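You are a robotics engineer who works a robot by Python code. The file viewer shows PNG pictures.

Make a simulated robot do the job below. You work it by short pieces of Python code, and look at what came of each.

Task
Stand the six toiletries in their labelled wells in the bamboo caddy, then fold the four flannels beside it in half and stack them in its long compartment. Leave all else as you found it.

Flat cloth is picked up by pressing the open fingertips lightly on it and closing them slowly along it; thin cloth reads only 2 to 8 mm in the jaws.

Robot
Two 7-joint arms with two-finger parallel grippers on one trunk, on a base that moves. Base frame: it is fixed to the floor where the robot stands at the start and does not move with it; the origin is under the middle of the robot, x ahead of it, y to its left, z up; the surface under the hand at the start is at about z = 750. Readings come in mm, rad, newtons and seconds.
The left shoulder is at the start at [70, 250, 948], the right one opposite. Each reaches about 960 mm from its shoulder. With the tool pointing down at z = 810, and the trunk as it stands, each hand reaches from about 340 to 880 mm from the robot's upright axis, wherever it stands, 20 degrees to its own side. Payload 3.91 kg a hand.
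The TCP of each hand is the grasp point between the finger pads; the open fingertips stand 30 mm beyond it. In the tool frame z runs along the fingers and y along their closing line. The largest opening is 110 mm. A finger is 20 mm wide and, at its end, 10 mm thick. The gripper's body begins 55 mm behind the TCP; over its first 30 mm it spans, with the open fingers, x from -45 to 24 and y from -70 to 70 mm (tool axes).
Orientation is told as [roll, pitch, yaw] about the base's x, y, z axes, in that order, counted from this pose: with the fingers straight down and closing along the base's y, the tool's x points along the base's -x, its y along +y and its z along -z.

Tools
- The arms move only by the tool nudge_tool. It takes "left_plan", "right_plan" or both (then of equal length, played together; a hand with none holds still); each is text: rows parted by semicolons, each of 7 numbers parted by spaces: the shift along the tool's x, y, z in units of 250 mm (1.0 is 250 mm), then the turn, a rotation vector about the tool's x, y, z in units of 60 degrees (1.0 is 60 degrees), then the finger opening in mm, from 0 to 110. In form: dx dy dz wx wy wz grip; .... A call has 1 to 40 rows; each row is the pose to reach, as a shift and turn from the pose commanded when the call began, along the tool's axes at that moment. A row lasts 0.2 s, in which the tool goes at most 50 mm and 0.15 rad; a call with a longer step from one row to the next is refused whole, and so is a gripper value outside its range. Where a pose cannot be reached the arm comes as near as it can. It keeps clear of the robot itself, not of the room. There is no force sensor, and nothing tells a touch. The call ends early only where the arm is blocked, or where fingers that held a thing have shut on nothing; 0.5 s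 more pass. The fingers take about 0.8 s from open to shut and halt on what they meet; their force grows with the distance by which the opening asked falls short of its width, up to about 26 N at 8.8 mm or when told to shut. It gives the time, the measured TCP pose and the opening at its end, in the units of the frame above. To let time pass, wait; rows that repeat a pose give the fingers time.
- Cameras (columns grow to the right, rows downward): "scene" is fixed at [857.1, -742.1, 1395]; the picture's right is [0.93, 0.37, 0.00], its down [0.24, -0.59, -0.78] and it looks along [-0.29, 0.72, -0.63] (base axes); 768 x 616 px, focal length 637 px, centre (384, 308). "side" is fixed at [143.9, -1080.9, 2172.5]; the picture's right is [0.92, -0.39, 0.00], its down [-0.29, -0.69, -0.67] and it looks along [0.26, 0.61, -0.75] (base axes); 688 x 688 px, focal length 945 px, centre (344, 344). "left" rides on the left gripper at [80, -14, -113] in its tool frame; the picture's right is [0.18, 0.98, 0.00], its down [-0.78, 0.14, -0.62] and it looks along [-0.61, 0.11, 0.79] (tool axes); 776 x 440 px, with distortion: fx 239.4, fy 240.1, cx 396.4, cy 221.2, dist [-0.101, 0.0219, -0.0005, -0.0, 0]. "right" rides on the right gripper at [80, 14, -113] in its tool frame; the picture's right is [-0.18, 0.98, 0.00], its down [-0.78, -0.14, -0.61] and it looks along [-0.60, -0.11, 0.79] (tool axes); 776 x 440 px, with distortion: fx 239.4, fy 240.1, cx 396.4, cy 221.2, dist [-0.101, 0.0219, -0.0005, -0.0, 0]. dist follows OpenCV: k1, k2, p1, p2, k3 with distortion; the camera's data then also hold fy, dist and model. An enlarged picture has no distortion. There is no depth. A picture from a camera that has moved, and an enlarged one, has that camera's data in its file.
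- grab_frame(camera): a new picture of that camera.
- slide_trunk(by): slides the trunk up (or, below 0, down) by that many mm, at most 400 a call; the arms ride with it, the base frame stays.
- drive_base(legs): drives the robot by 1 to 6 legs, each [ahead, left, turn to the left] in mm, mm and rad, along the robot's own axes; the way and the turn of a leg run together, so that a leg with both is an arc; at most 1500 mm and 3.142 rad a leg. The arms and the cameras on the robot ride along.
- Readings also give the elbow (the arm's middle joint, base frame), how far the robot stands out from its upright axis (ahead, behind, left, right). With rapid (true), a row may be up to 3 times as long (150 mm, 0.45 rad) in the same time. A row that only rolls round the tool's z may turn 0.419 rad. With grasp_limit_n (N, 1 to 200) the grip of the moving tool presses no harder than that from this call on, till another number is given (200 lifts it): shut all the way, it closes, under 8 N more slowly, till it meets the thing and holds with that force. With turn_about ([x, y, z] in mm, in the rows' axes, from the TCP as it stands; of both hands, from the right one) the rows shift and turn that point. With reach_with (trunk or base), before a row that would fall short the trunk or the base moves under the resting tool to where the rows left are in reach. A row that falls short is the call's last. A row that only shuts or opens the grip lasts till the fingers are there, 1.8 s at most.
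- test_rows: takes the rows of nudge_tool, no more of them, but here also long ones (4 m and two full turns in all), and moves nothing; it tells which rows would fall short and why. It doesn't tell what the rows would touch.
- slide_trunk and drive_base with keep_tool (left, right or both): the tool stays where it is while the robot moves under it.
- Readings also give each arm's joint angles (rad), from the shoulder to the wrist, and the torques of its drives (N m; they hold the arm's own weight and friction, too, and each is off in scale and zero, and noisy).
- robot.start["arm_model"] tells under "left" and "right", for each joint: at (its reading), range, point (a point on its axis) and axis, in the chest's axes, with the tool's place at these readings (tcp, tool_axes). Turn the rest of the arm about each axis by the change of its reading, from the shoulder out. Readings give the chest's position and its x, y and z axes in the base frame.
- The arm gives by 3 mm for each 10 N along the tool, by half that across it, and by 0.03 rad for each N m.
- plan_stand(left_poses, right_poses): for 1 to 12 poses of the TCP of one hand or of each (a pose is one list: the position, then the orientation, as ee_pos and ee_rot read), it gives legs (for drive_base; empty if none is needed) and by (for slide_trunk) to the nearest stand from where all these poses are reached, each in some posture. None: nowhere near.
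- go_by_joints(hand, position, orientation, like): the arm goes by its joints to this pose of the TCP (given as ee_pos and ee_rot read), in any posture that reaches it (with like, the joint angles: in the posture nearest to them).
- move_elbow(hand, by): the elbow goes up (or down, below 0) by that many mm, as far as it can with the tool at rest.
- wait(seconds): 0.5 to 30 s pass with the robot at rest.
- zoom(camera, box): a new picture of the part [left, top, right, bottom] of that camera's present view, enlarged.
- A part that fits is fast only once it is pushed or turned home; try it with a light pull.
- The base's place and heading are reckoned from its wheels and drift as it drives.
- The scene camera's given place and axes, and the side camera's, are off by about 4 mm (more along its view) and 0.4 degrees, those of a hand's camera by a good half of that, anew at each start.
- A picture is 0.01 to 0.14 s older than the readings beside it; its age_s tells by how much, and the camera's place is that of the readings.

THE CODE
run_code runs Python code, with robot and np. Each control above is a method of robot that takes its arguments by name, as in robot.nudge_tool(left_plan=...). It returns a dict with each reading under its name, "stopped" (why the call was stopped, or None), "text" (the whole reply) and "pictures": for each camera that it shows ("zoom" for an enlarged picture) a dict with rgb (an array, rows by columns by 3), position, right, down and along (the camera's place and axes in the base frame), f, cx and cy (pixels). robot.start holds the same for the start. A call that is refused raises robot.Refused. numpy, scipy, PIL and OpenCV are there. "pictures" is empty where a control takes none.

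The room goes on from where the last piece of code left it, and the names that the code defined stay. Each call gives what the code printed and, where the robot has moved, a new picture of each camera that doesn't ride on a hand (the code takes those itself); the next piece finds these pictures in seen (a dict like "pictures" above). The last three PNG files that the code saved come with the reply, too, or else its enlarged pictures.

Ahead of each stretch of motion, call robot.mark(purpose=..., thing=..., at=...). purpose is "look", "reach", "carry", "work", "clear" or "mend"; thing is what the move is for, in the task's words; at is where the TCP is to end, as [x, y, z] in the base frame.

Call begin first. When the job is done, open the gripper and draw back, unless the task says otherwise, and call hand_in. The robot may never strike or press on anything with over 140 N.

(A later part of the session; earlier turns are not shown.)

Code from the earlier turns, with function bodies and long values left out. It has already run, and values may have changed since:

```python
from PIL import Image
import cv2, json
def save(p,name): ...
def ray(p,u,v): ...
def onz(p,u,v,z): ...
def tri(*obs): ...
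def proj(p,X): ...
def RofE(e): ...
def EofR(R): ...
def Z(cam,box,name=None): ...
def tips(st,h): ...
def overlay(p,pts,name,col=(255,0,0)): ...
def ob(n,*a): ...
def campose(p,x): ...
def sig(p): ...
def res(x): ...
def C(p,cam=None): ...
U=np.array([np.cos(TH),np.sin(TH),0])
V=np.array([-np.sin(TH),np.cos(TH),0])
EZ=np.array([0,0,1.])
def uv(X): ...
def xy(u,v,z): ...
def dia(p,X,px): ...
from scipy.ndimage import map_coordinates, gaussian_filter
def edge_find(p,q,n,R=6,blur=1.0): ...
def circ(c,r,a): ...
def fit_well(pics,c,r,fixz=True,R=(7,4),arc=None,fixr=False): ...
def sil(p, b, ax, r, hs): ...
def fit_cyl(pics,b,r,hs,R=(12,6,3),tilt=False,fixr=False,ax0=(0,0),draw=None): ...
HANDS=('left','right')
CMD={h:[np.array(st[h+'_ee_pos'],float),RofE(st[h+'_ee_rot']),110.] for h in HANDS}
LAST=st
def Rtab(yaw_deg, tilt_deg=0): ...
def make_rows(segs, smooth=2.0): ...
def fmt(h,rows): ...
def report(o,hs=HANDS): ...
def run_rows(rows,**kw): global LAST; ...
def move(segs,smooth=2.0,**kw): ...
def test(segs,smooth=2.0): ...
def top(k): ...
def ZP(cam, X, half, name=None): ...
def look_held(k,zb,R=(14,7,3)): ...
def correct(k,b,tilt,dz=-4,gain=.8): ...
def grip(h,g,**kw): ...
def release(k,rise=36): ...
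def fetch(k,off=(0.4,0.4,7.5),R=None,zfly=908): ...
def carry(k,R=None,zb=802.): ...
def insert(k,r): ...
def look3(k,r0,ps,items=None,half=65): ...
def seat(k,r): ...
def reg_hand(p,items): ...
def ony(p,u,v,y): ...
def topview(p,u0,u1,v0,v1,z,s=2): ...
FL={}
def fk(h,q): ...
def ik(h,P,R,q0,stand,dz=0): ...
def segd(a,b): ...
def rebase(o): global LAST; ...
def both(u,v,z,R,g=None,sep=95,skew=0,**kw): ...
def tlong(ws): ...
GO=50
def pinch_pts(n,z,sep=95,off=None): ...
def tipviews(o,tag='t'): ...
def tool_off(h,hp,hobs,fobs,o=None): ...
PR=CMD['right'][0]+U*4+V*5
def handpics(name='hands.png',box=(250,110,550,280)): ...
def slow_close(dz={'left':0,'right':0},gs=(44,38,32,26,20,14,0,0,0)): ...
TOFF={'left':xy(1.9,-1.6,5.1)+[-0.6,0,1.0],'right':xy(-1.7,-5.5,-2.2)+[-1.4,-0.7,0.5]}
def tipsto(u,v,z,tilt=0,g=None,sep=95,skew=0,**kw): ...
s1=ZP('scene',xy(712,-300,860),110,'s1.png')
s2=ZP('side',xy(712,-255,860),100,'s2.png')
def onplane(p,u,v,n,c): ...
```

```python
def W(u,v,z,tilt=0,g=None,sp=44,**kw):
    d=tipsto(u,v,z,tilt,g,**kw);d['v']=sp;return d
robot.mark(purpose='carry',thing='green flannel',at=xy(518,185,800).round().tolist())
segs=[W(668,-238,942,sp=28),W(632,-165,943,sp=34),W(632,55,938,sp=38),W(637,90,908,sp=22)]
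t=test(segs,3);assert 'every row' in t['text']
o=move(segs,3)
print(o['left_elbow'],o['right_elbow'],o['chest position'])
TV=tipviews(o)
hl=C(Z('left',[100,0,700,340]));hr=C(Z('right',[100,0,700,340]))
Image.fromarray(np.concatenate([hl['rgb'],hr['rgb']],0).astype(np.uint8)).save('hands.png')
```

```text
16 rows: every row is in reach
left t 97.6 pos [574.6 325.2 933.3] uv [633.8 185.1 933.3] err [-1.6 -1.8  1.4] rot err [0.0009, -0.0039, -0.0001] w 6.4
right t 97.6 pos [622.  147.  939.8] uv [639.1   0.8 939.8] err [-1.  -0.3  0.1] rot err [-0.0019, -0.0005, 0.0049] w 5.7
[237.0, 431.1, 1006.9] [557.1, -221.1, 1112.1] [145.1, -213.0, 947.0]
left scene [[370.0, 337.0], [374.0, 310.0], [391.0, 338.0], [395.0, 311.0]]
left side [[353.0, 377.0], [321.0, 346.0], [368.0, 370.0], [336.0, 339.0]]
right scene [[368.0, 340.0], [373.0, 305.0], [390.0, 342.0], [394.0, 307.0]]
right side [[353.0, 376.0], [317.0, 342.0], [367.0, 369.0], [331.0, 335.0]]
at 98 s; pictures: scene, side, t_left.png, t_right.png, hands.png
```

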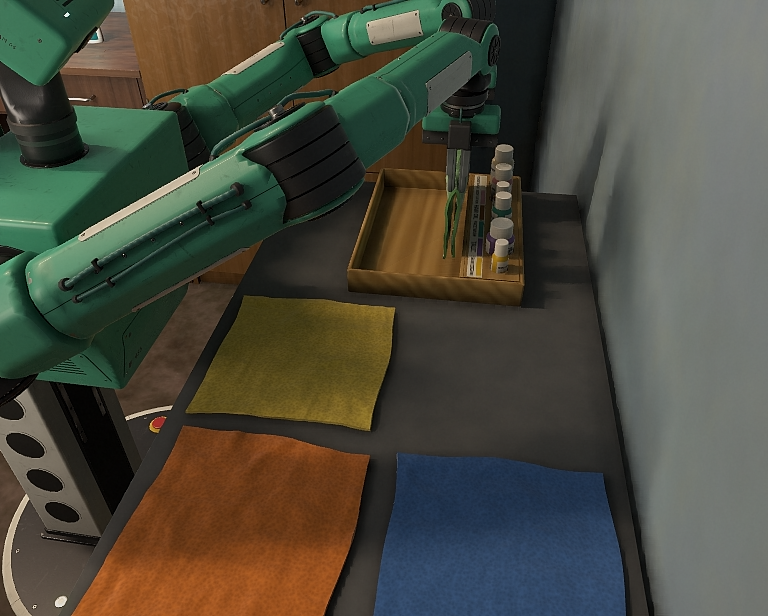

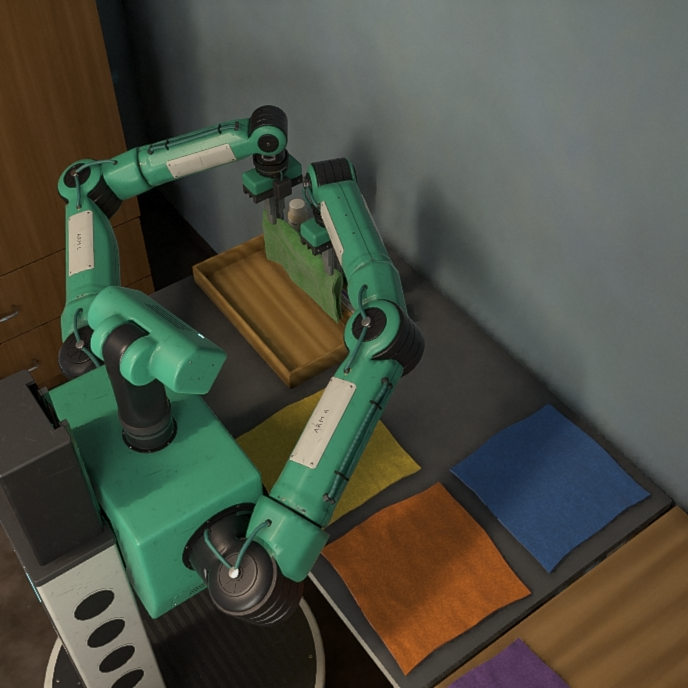

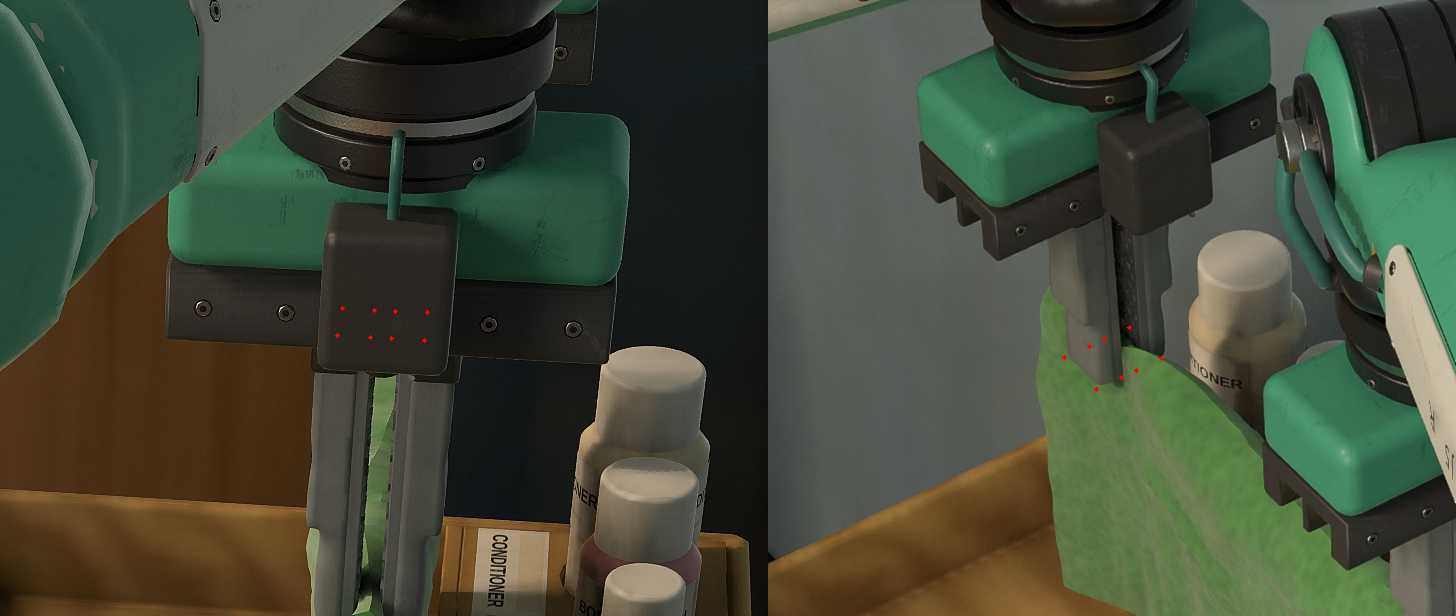

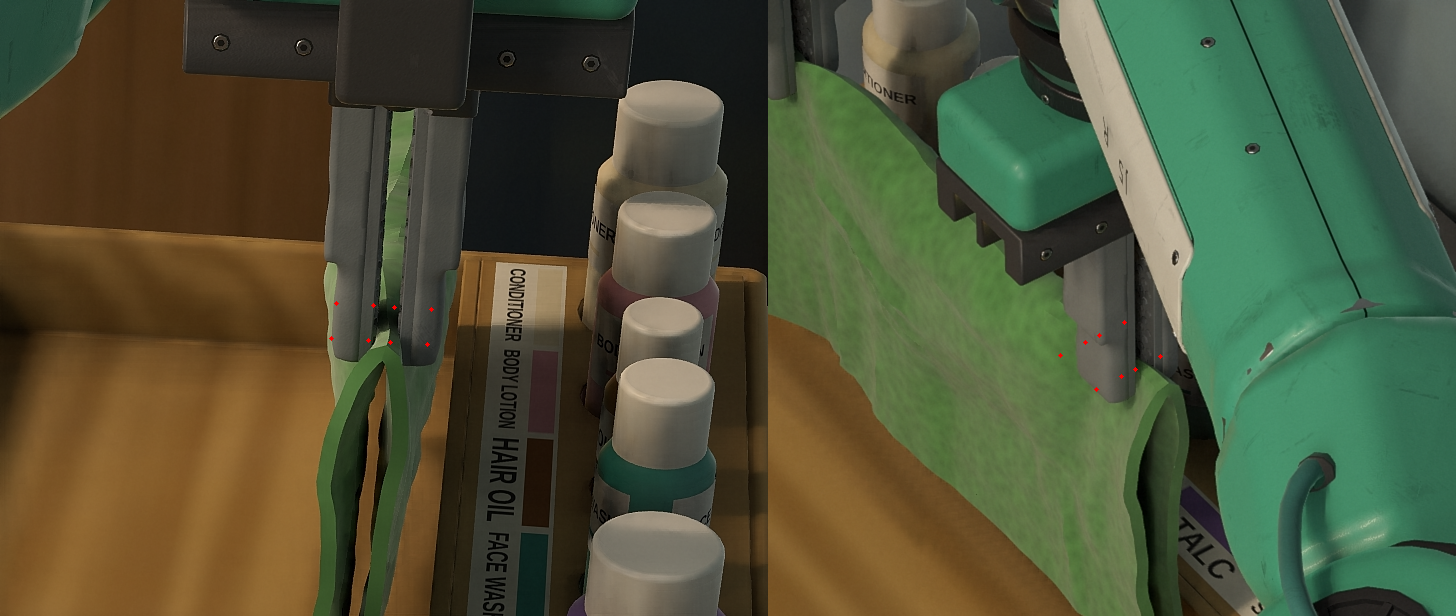

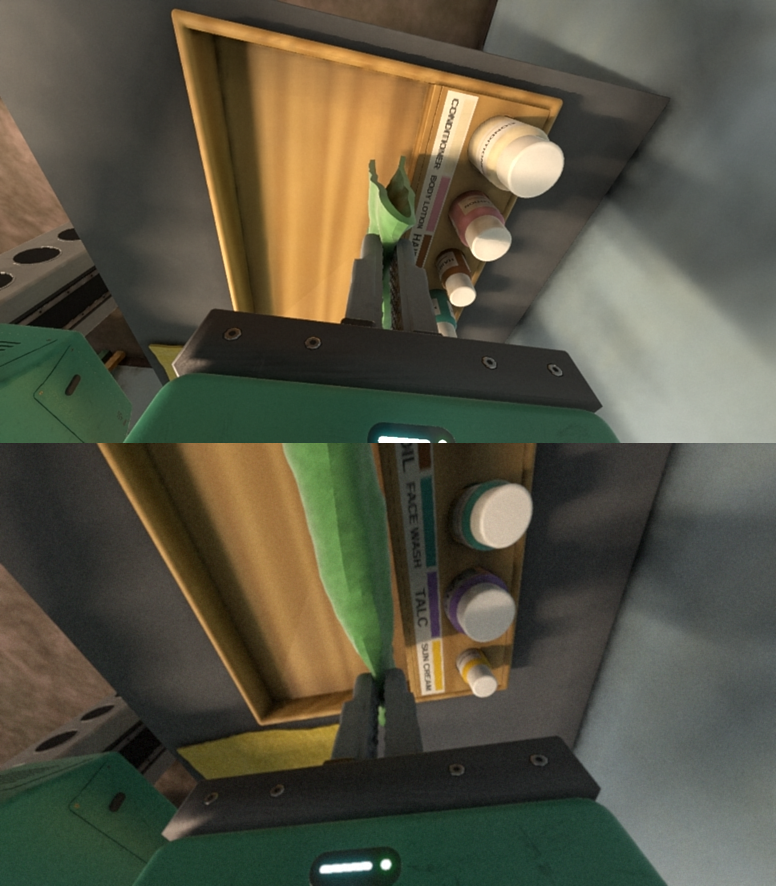

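```python
TOFF_pick={h:v.copy() for h,v in TOFF.items()}
TOFF['left']=TOFF['left']-U*2.8;TOFF['right']=TOFF['right']+U*2.6
TOFF_cad={h:v.copy() for h,v in TOFF.items()}
def lay(z0,ue=641,vc=90,hend=13,xend=117,tilt=15):
    prof=[(120,1,0),(110,14,.15),(100,33,.35),(80,62,.65),(60,84,.9),(40,101,1),(21,xend-4,1),(hend,xend,1)]
    return [W(ue-x,vc,z0+h,tilt*f,sp=15 if i<7 else 8) for i,(h,x,f) in enumerate(prof)]
segs=lay(762)
t=test(segs,1.5);assert 'every row' in t['text']
o=move(segs,1.5)
s1=ZP('scene',xy(570,60,790),80,'s1.png');s2=ZP('side',xy(570,90,790),100,'s2.png')
def widepics():
    hl=C(Z('left',[150,0,750,340]));hr=C(Z('right',[150,0,750,340]))
    Image.fromarray(np.concatenate([hl['rgb'],hr['rgb']],0).astype(np.uint8)).save('hands.png');return hl,hr
hl,hr=widepics()
```

```text
15 rows: every row is in reach
left t 101.5 pos [460.2 298.8 799.3] uv [516.4 185.6 799.3] err [-1.1 -1.2  1.4] rot err [-0.0014, 0.0015, -0.0001] w 6.6
right t 101.5 pos [501.7 117.5 806.6] uv [515.3  -0.4 806.6] err [-1.2 -1.6  0.9] rot err [0.0011, 0.0042, -0.0011] w 5.5
at 101 s; pictures: scene, side, s1.png, s2.png, hands.png
```

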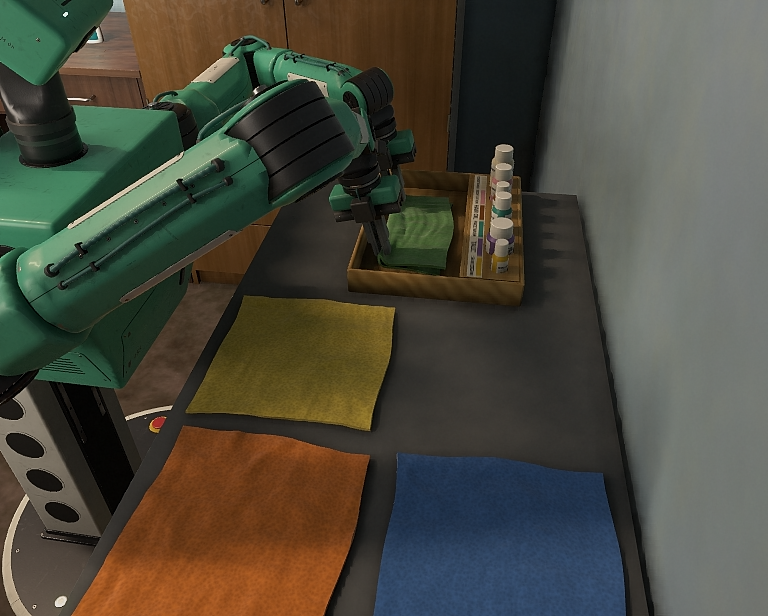

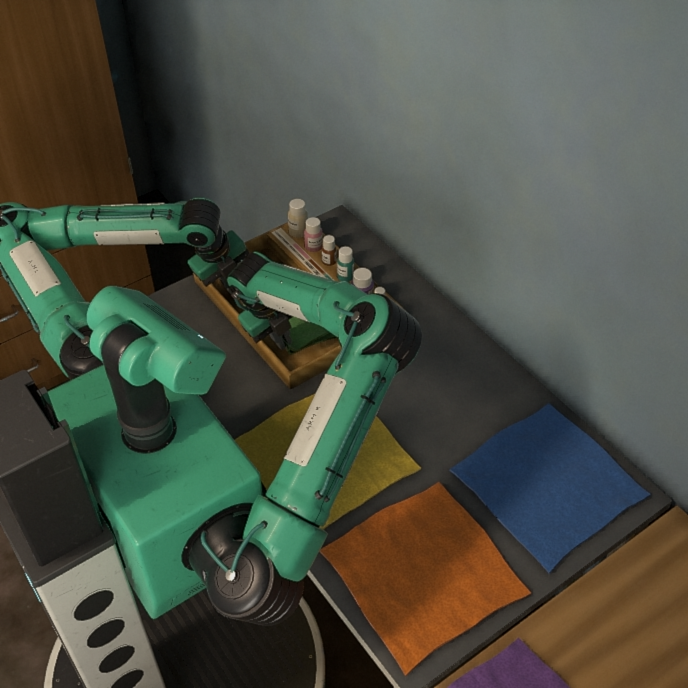

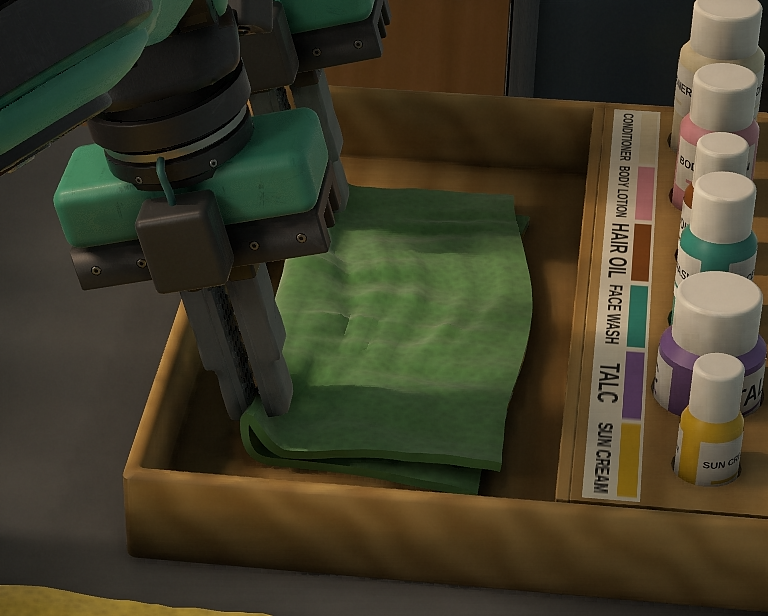

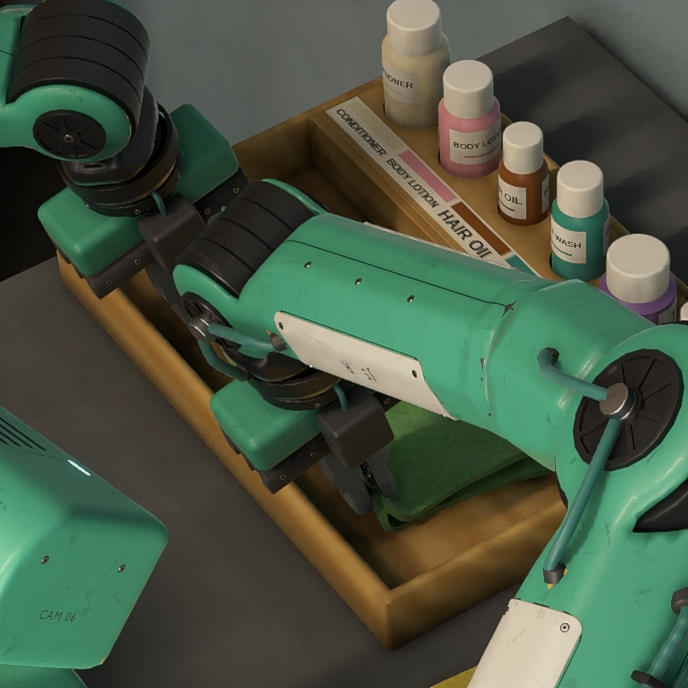

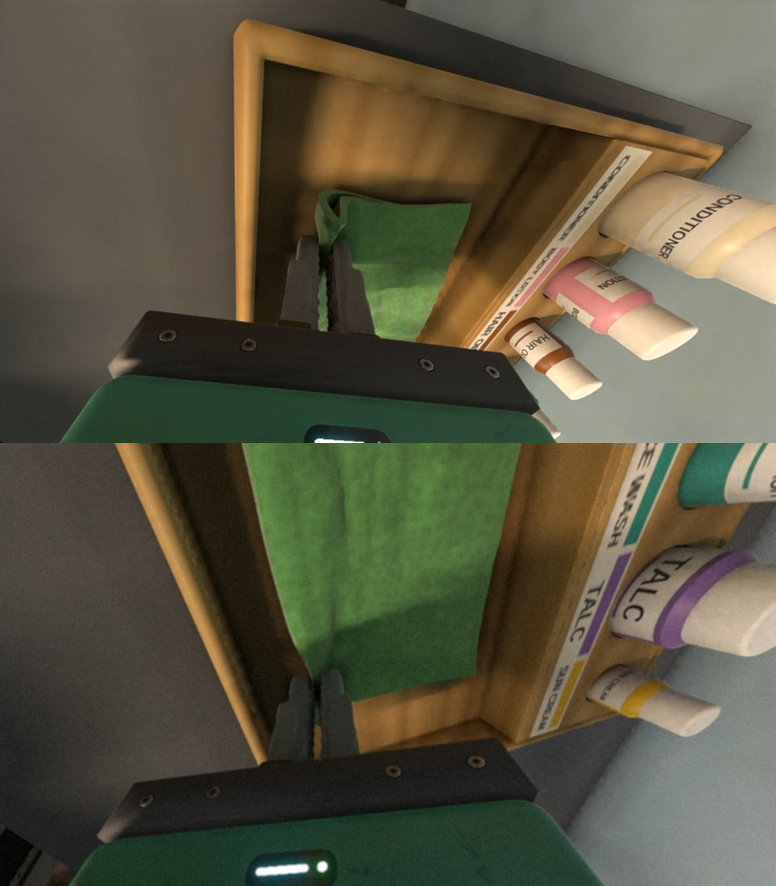

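```python
import time;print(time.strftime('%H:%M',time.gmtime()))
def letgo(name,rise=42,g=20):
    P={h:CMD[h][0].copy() for h in HANDS};ax=CMD['left'][1][:,2]
    robot.mark(purpose='clear',thing=name,at=(P['left']-ax*rise).round().tolist())
    return move([dict(n=2,**{h:(P[h],None,g) for h in HANDS}),dict(v=12,**{h:(P[h]-ax*14,None,g) for h in HANDS}),dict(v=25,**{h:(P[h]-ax*14+EZ*(rise-14),None,g) for h in HANDS})],smooth=1)
letgo('green flannel')
s1=ZP('scene',xy(570,60,790),80,'s1.png')
n='yellow';u,v,sk=FL[n]
TOFF={'left':xy(0,-3,4.0),'right':xy(-2,-5,-0.5)}
robot.mark(purpose='reach',thing='yellow flannel',at=xy(u,v+95,785).round().tolist())
segs=[W(520,50,835,8,GO),W(495,-120,835,0,GO),W(u+4,v+25,815,0,GO),W(u-1,v,777,0,GO,sp=25,skew=sk)]
t=test(segs);assert 'every row' in t['text']
o=move(segs)
def cloth_edges(zoff={'left':4,'right':-2},name='top.png'):
    out={};ims=[]
    for h in HANDS:
        p=C(robot.grab_frame(camera=h)['pictures'][h],h);c=uv(LAST[h+'_ee_pos'])
        im,UU,VV=topview(p,c[0]-160,c[0]+160,c[1]-60,c[1]+60,758.8-zoff[h])
        f=gaussian_filter(im.astype(float),(1.2,1.2,0));ch=f/(f.sum(2,keepdims=True)+15)
        ref=np.median(ch[np.abs(UU-c[0])<95][np.abs(VV-c[1]-8)[np.abs(UU-c[0])<95]<10],axis=0)
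        E=[]
        for dv in np.arange(-6,13,3):
            j=np.argmin(abs(VV[0]-c[1]-dv));sig_=ch[:,j]@(ref-ref.mean());gr=np.gradient(gaussian_filter(sig_,1));uu=UU[:,j]-c[0]
            a=np.where((uu>105)&(uu<140))[0];b=np.where((uu<-105)&(uu>-140))[0]
            i1=a[gr[a].argmax()];i0=b[gr[b].argmin()];E.append((uu[i0],uu[i1]));im[i0-1:i0+2,j-1:j+2]=255;im[i1-1:i1+2,j-1:j+2]=255
        E=np.median(E,0);out[h]=E.mean();print(h,'edges rel. hand',E,'mid',E.mean().round(1),'width',E[1]-E[0])
        cv2.drawMarker(im,(120,320),(255,0,0));ims.append(im)
    Image.fromarray(np.concatenate(ims,1)).save(name);return out
mid=cloth_edges()
TV=tipviews(o)
```

```text
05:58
left t 103.4 pos [456.3 297.6 840.4] uv [512.3 185.3 840.4] err [-1.5 -1.6  1. ] rot err [-0.0038, 0.003, -0.0001] w 20.5
right t 103.4 pos [498.3 117.2 847.7] uv [511.9   0.1 847.7] err [-1.1 -1.1  0.5] rot err [-0.0016, 0.0066, -0.0001] w 19.6
12 rows: every row is in reach
left t 107.0 pos [463.4 -58.1 803.6] uv [ 437.8 -162.6  803.6] err [-0.7 -1.4  0.6] rot err [-0.0019, -0.0005, 0.0049] w 50.6
right t 107.0 pos [ 507.3 -240.   808. ] uv [ 438.9 -349.7  808. ] err [-1.2 -0.6  0.5] rot err [-0.0019, -0.0005, 0.0029] w 49.5
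left edges rel. hand [-129.   120.5] mid -4.2 width 249.5
right edges rel. hand [-121.  126.] mid 2.5 width 247.0
Traceback (most recent call last):
  File "code46", line 30, in <module>
    mid=cloth_edges()
  File "code46", line 29, in cloth_edges
    Image.fromarray(np.concatenate(ims,1)).save(name);return out
                    ~~~~~~~~~~~~~~^^^^^^^
ValueError: all the input array dimensions except for the concatenation axis must match exactly, but along dimension 0, the array at index 0 has size 641 and the array at index 1 has size 640
at 107 s; pictures: scene, side, s1.png
```

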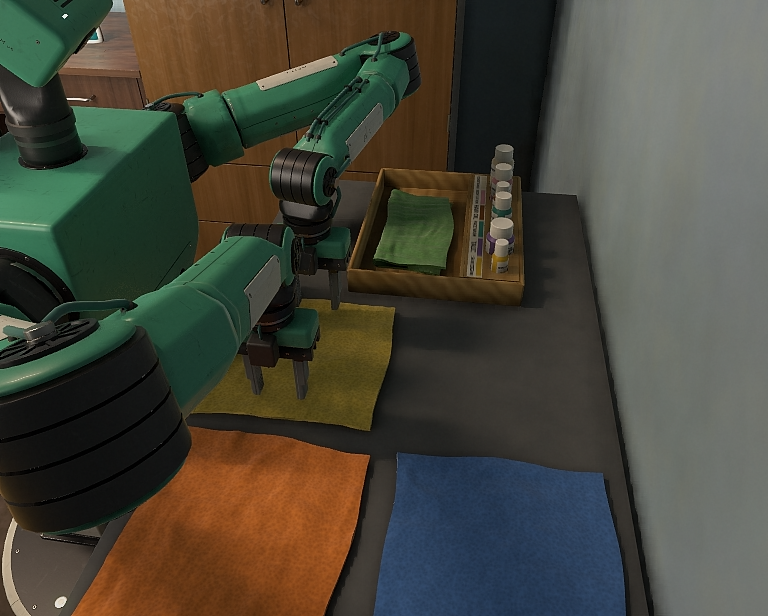

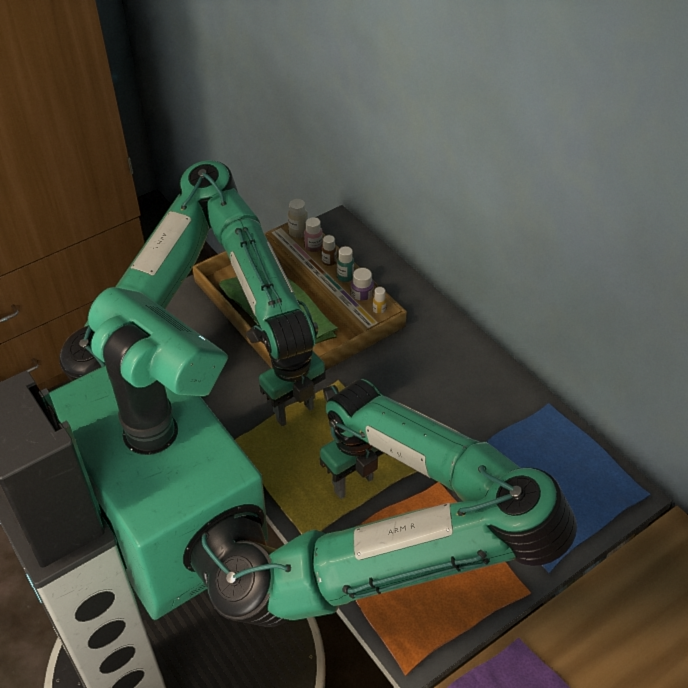

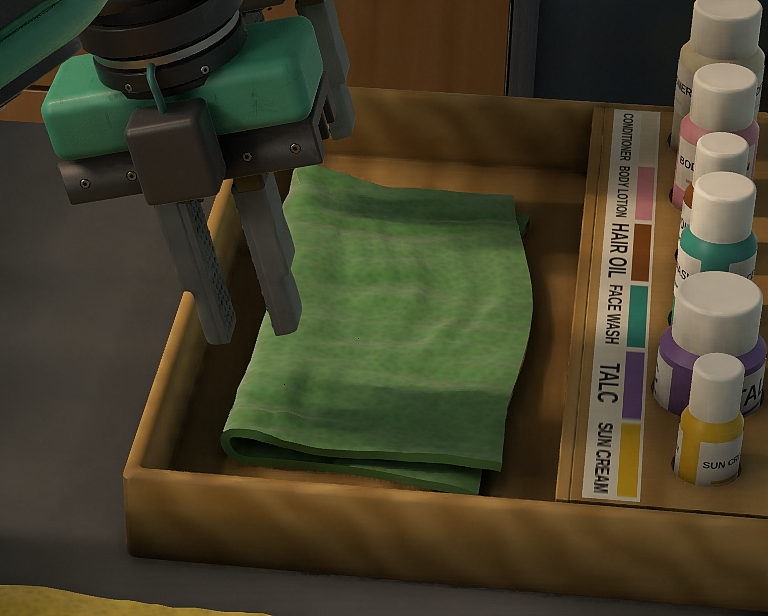

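```python
_tv=topview
def topview(p,u0,u1,v0,v1,z,s=2): return _tv(p,round(u0),round(u1),round(v0),round(v1),z,s)
mid=cloth_edges()
def press(mid,dz=22,dv={'left':0,'right':0}):
    e0={h:LAST[h+'_ee_pos'][2]-CMD[h][0][2] for h in HANDS}
    P={h:CMD[h][0]+U*mid[h]+V*dv[h]-EZ*(dz[h] if isinstance(dz,dict) else dz) for h in HANDS}
    o=move([dict(v=14,**{h:(P[h]+[0,0,7],None,GO) for h in HANDS}),dict(v=5,**{h:(P[h],None,GO) for h in HANDS})],smooth=1)
    d={h:o[h+'_ee_pos'][2]-CMD[h][0][2]-e0[h] for h in HANDS};print('give',d);return d
d=press({h:mid[h]*.85 for h in HANDS})
handpics()
```

```text
left edges rel. hand [-128.8  120.7] mid -4.1 width 249.5
right edges rel. hand [-120.9  126.1] mid 2.6 width 247.0
left t 108.1 pos [460.5 -58.4 782.9] uv [ 434.9 -162.2  782.9] err [-0.3 -0.9  1.9] rot err [-0.0015, -0.0024, 0.0049] w 50.6
right t 108.1 pos [ 509.6 -239.9  787. ] uv [ 441.2 -350.1  787. ] err [-1.  -1.   1.5] rot err [-0.0015, -0.0024, 0.0029] w 49.5
give {'left': np.float64(1.2999999999999545), 'right': np.float64(1.0)}
at 108 s; pictures: scene, side, top.png, hands.png
```

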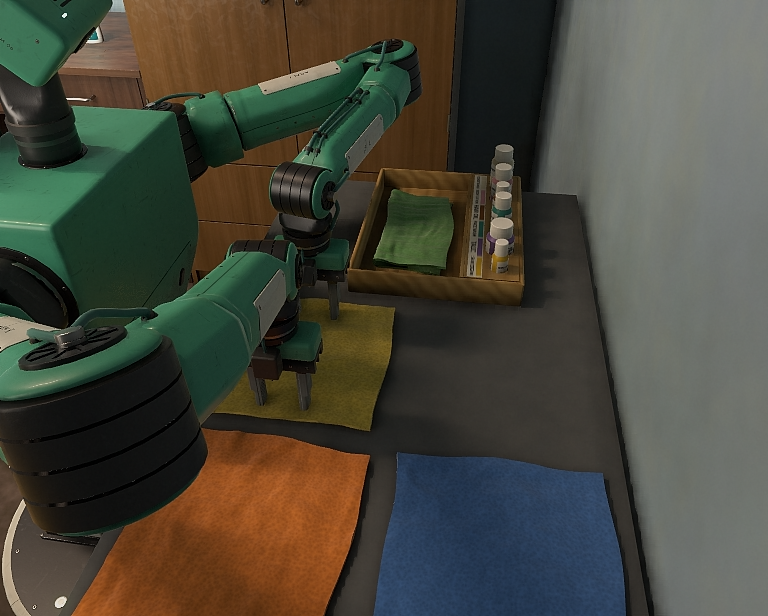

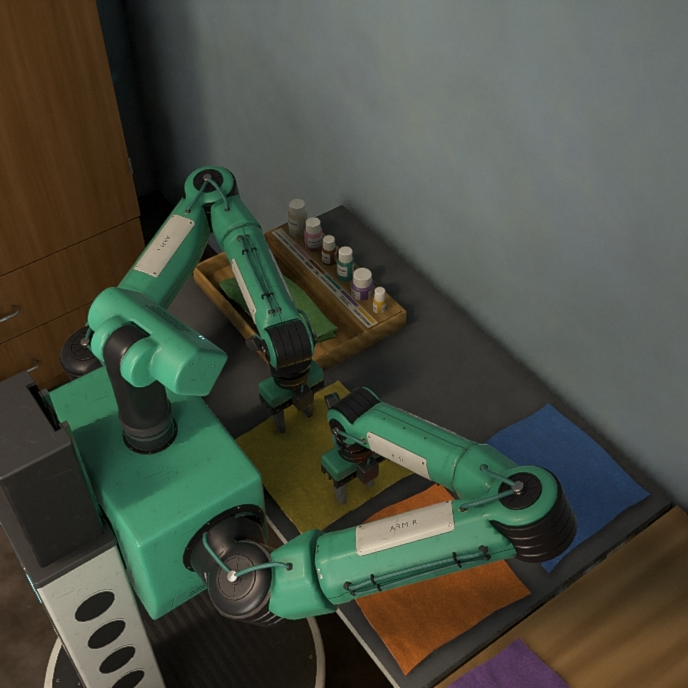

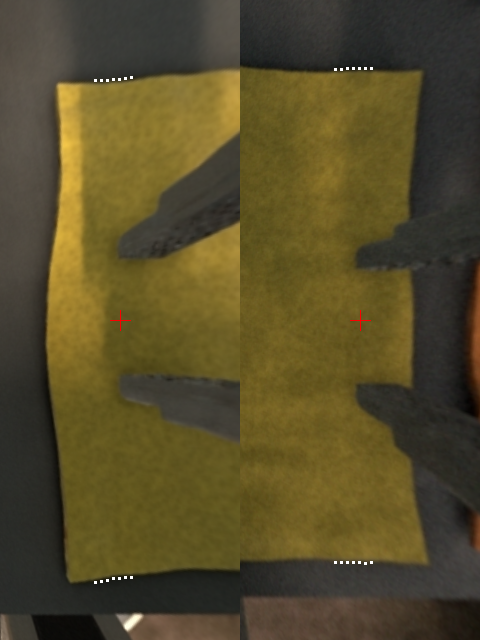

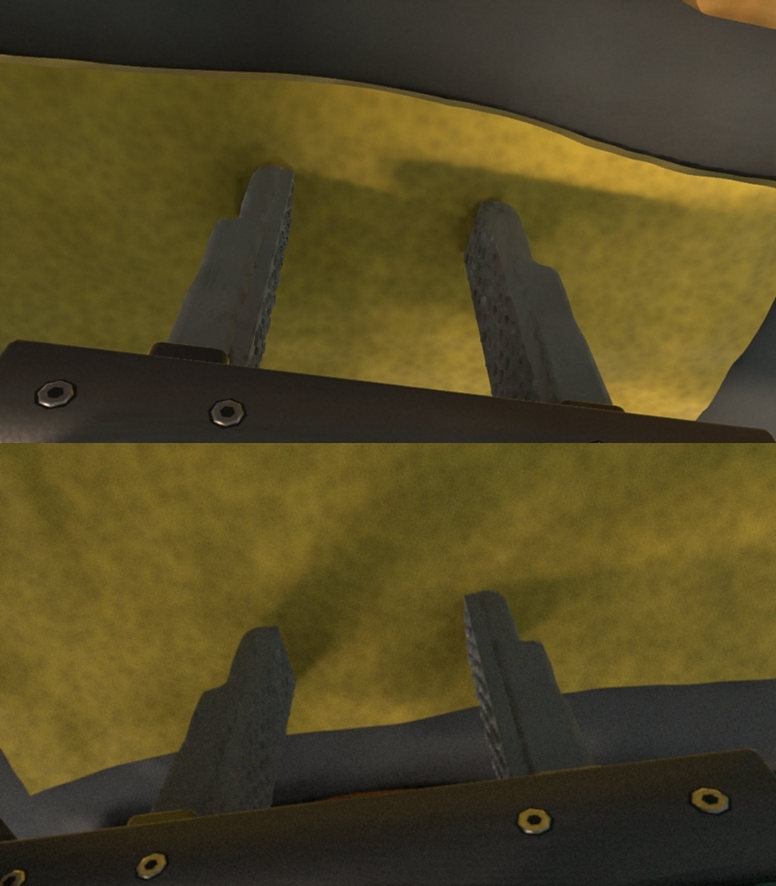

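```python
o=slow_close({'left':-1.0,'right':-1.2},gs=(42,34,26,17,0))
handpics('hands0.png')
assert all(3<o[h+'_gripper_width']<14 for h in HANDS)
def lift(name,du=25,dv=0,top=168):
    P={h:CMD[h][0].copy() for h in HANDS};um=np.mean([P[h]@U for h in HANDS])
    robot.mark(purpose='work',thing=name,at=(P['left']+EZ*top+U*du).round().tolist())
    sq={h:U*(um-P[h]@U) for h in HANDS}
    return move([dict(v=14,**{h:(P[h]+EZ*34,None,None) for h in HANDS}),dict(v=24,**{h:(P[h]+EZ*114+sq[h]*.3,None,None) for h in HANDS}),dict(v=26,**{h:(P[h]+EZ*top+U*du+V*dv+sq[h]*.6,None,None) for h in HANDS})])
o=lift('yellow flannel')
handpics()
s1=ZP('scene',xy(463,-300,860),110,'s1.png')
```

```text
left t 110.4 pos [460.3 -59.1 783.1] uv [ 434.6 -162.9  783.1] err [-0.5 -1.6  3.1] rot err [-0.0027, -0.0058, 0.0029] w 7.0
right t 110.4 pos [ 509.5 -239.8  786.3] uv [ 441.1 -350.   786.3] err [-1.1 -0.9  2. ] rot err [0.0015, 0.0024, 0.0029] w 4.4
left t 113.1 pos [486.7 -52.7 948.5] uv [ 461.7 -162.7  948.5] err [-0.5 -1.4  0.5] rot err [0.0009, -0.0039, 0.0029] w 6.4
right t 113.1 pos [ 531.8 -234.2  953.6] uv [ 464.1 -349.7  953.6] err [-1.1 -0.5  1.3] rot err [-0.0015, -0.0024, 0.0049] w 4.4
at 114 s; pictures: scene, side, hands0.png, hands.png, s1.png
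```

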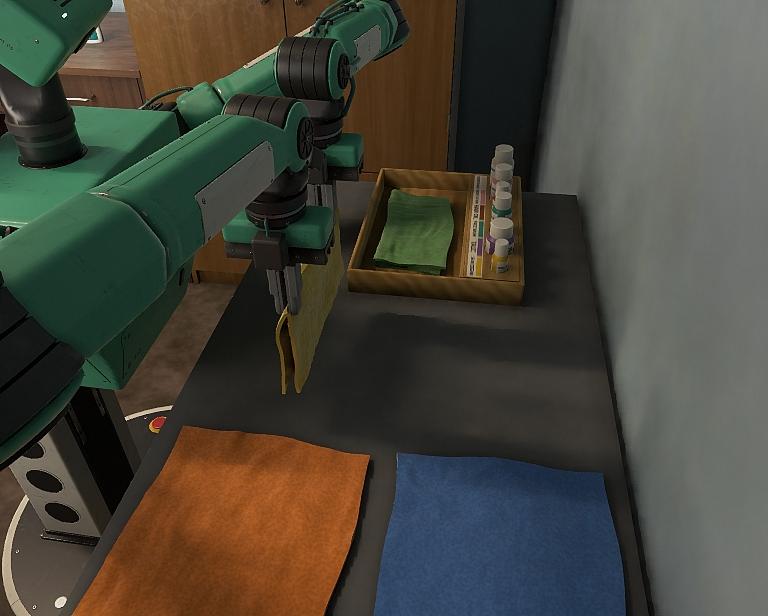

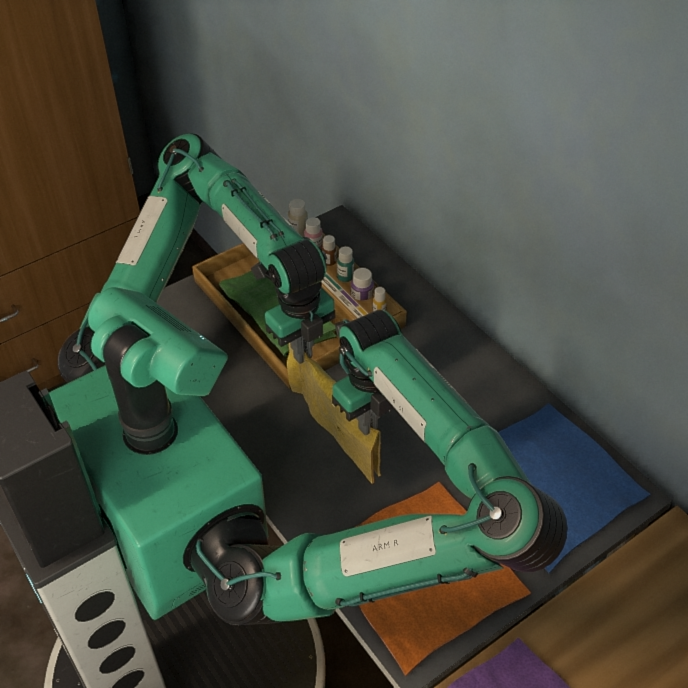

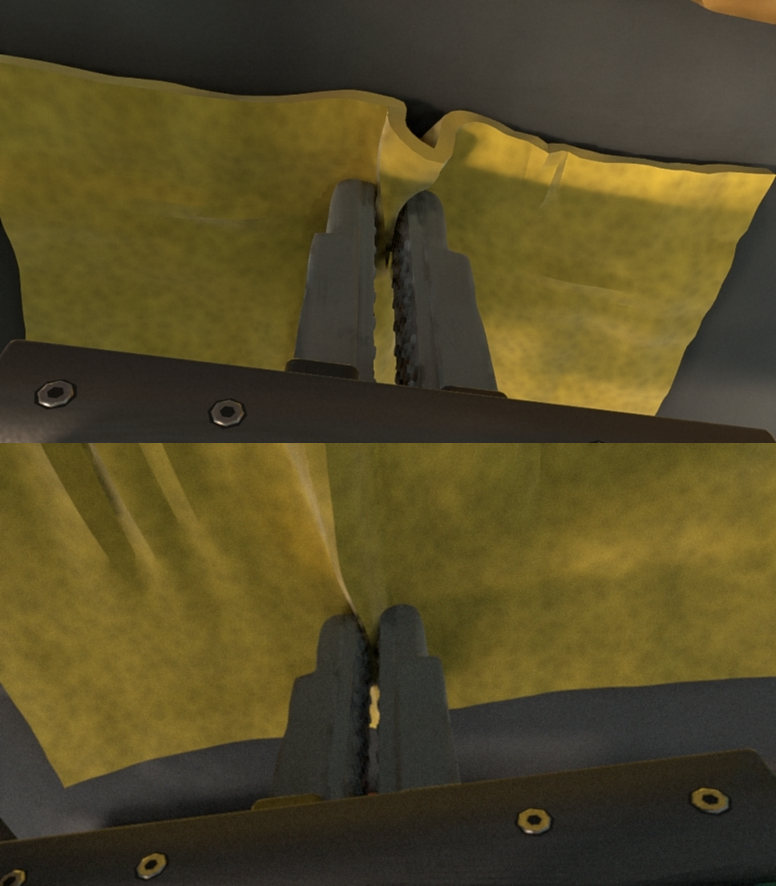

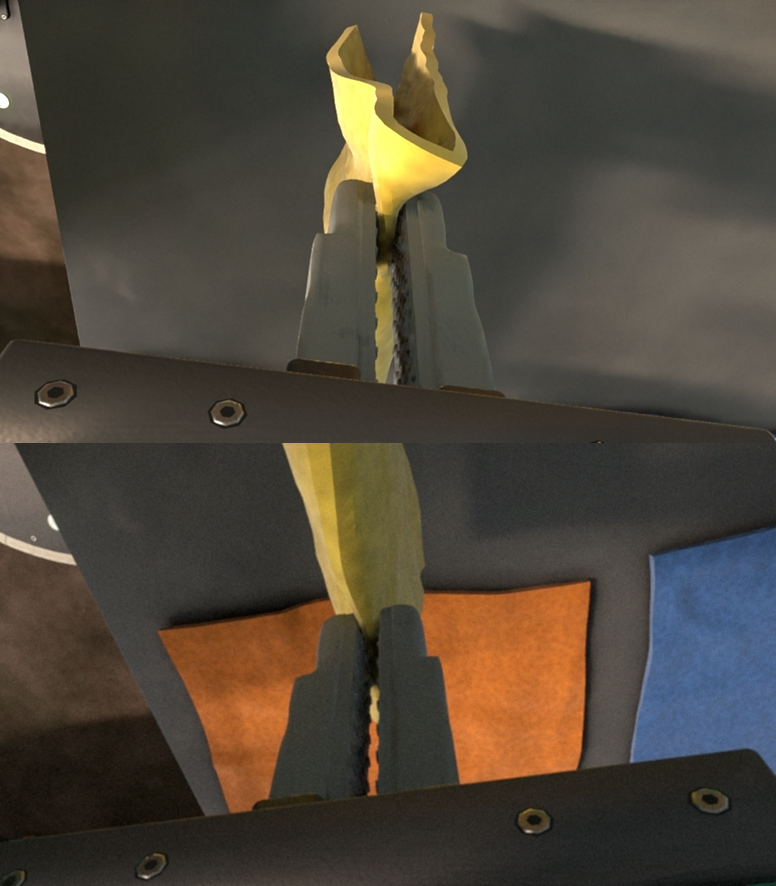

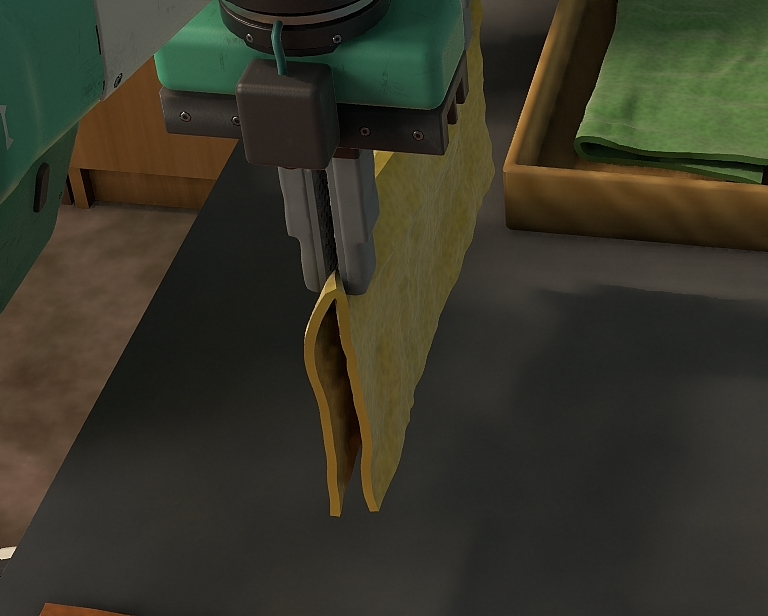

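```python
s1=ZP('scene',xy(570,60,790),80,'s1.png');s2=ZP('side',xy(570,90,790),100,'s2.png')
for q in[(500,464),(514,196),(532,300),(228,432),(297,168),(479,490)]: print(q,[uv(onz(s1,*q,z)).round().tolist() for z in(765,772,779)])
Image.fromarray(np.concatenate([topview(s,470,680,-100,280,772)[0] for s in(s1,s2)],0)).save('top.png')
```

```text
(500, 464) [[632.0, -22.0, 765.0], [632.0, -32.0, 772.0], [633.0, -42.0, 779.0]]
(514, 196) [[621.0, 221.0, 765.0], [621.0, 208.0, 772.0], [622.0, 196.0, 779.0]]
(532, 300) [[637.0, 119.0, 765.0], [637.0, 107.0, 772.0], [638.0, 96.0, 779.0]]
(228, 432) [[508.0, -13.0, 765.0], [509.0, -23.0, 772.0], [511.0, -34.0, 779.0]]
(297, 168) [[504.0, 236.0, 765.0], [506.0, 223.0, 772.0], [508.0, 210.0, 779.0]]
(479, 490) [[624.0, -43.0, 765.0], [625.0, -52.0, 772.0], [625.0, -62.0, 779.0]]
at 115 s; pictures: s1.png, s2.png, top.png
```

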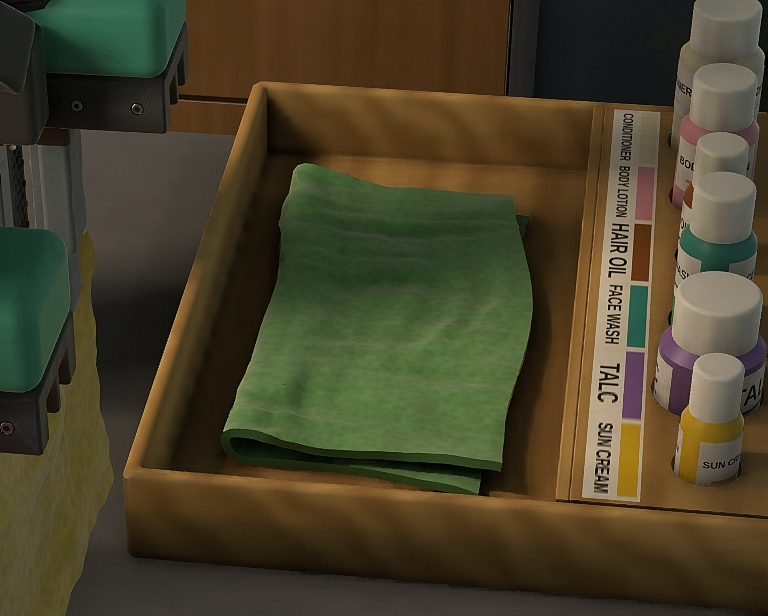

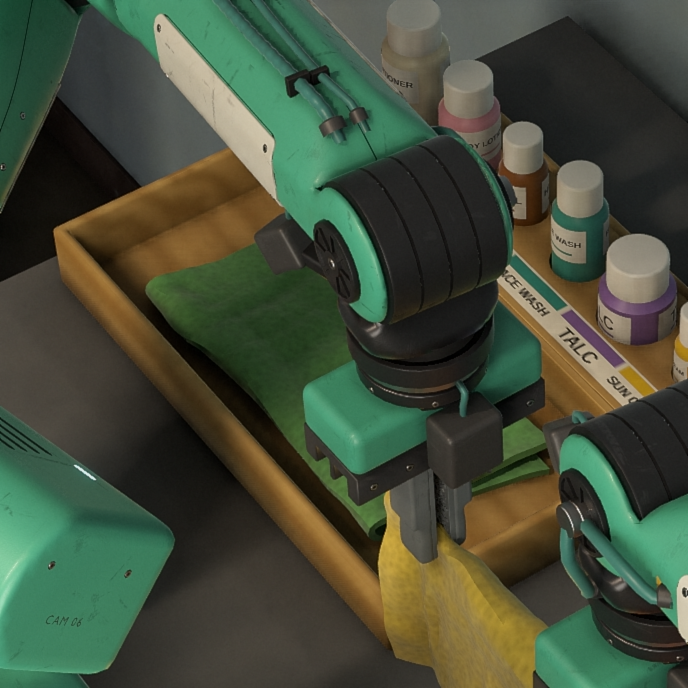

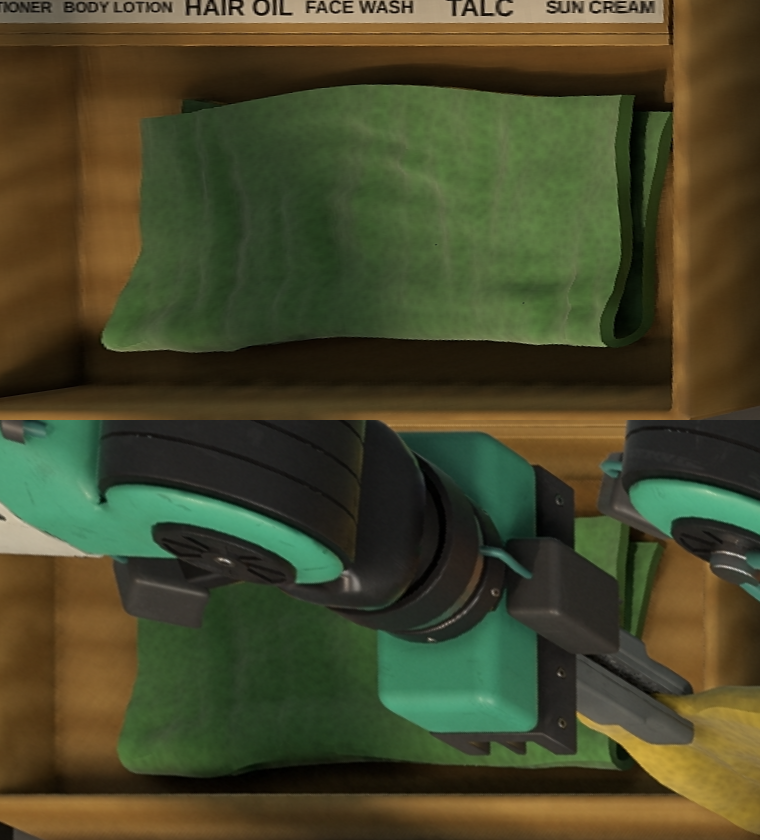

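```python
TOFF={h:v.copy() for h,v in TOFF_cad.items()}
def lay(z0,ue=632,vc=90,hend=16,xend=108,tilt=15,sep=95):
    prof=[(122,0,0),(111,12,.15),(100,30,.35),(80,57,.65),(60,78,.9),(40,94,1),(hend+8,xend-4,1),(hend,xend,1)]
    return [W(ue-x,vc,z0+h,tilt*f,sp=15 if i<7 else 8,sep=sep) for i,(h,x,f) in enumerate(prof)]
robot.mark(purpose='carry',thing='yellow flannel',at=xy(516,185,820).round().tolist())
segs=[W(505,-215,942,sp=28,sep=96),W(600,-40,943,sp=36,sep=96),W(628,72,932,sp=28,sep=96),W(632,90,915,sp=16,sep=96)]
t=test(segs+lay(778,sep=96),2.5);assert 'every row' in t['text']
o=move(segs,3)
s0=ZP('scene',xy(600,20,830),90,'s0.png')
o=move(lay(778,sep=96),1.5)
s1=ZP('scene',xy(570,60,790),80,'s1.png')
hl,hr=widepics()
```

```text
29 rows: every row is in reach
left t 118.2 pos [572.  327.5 939. ] uv [631.8 187.9 939. ] err [-1.8  0.1  0.1] rot err [0.0005, -0.0019, 0.0029] w 6.4
right t 118.2 pos [614.8 145.3 946.4] uv [631.7   0.8 946.4] err [-1.1  0.7 -0.3] rot err [0.0, 0.0, 0.0049] w 4.4
left t 122.3 pos [460.4 300.2 817.5] uv [516.9 186.9 817.5] err [-0.7 -0.8  0.6] rot err [0.0021, 0.0044, -0.0021] w 6.4
right t 122.3 pos [501.7 117.2 824.8] uv [515.2  -0.7 824.8] err [-1.5 -0.9  0.1] rot err [-0.0028, 0.0032, -0.0001] w 4.4
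at 122 s; pictures: scene, side, s0.png, s1.png, hands.png
```

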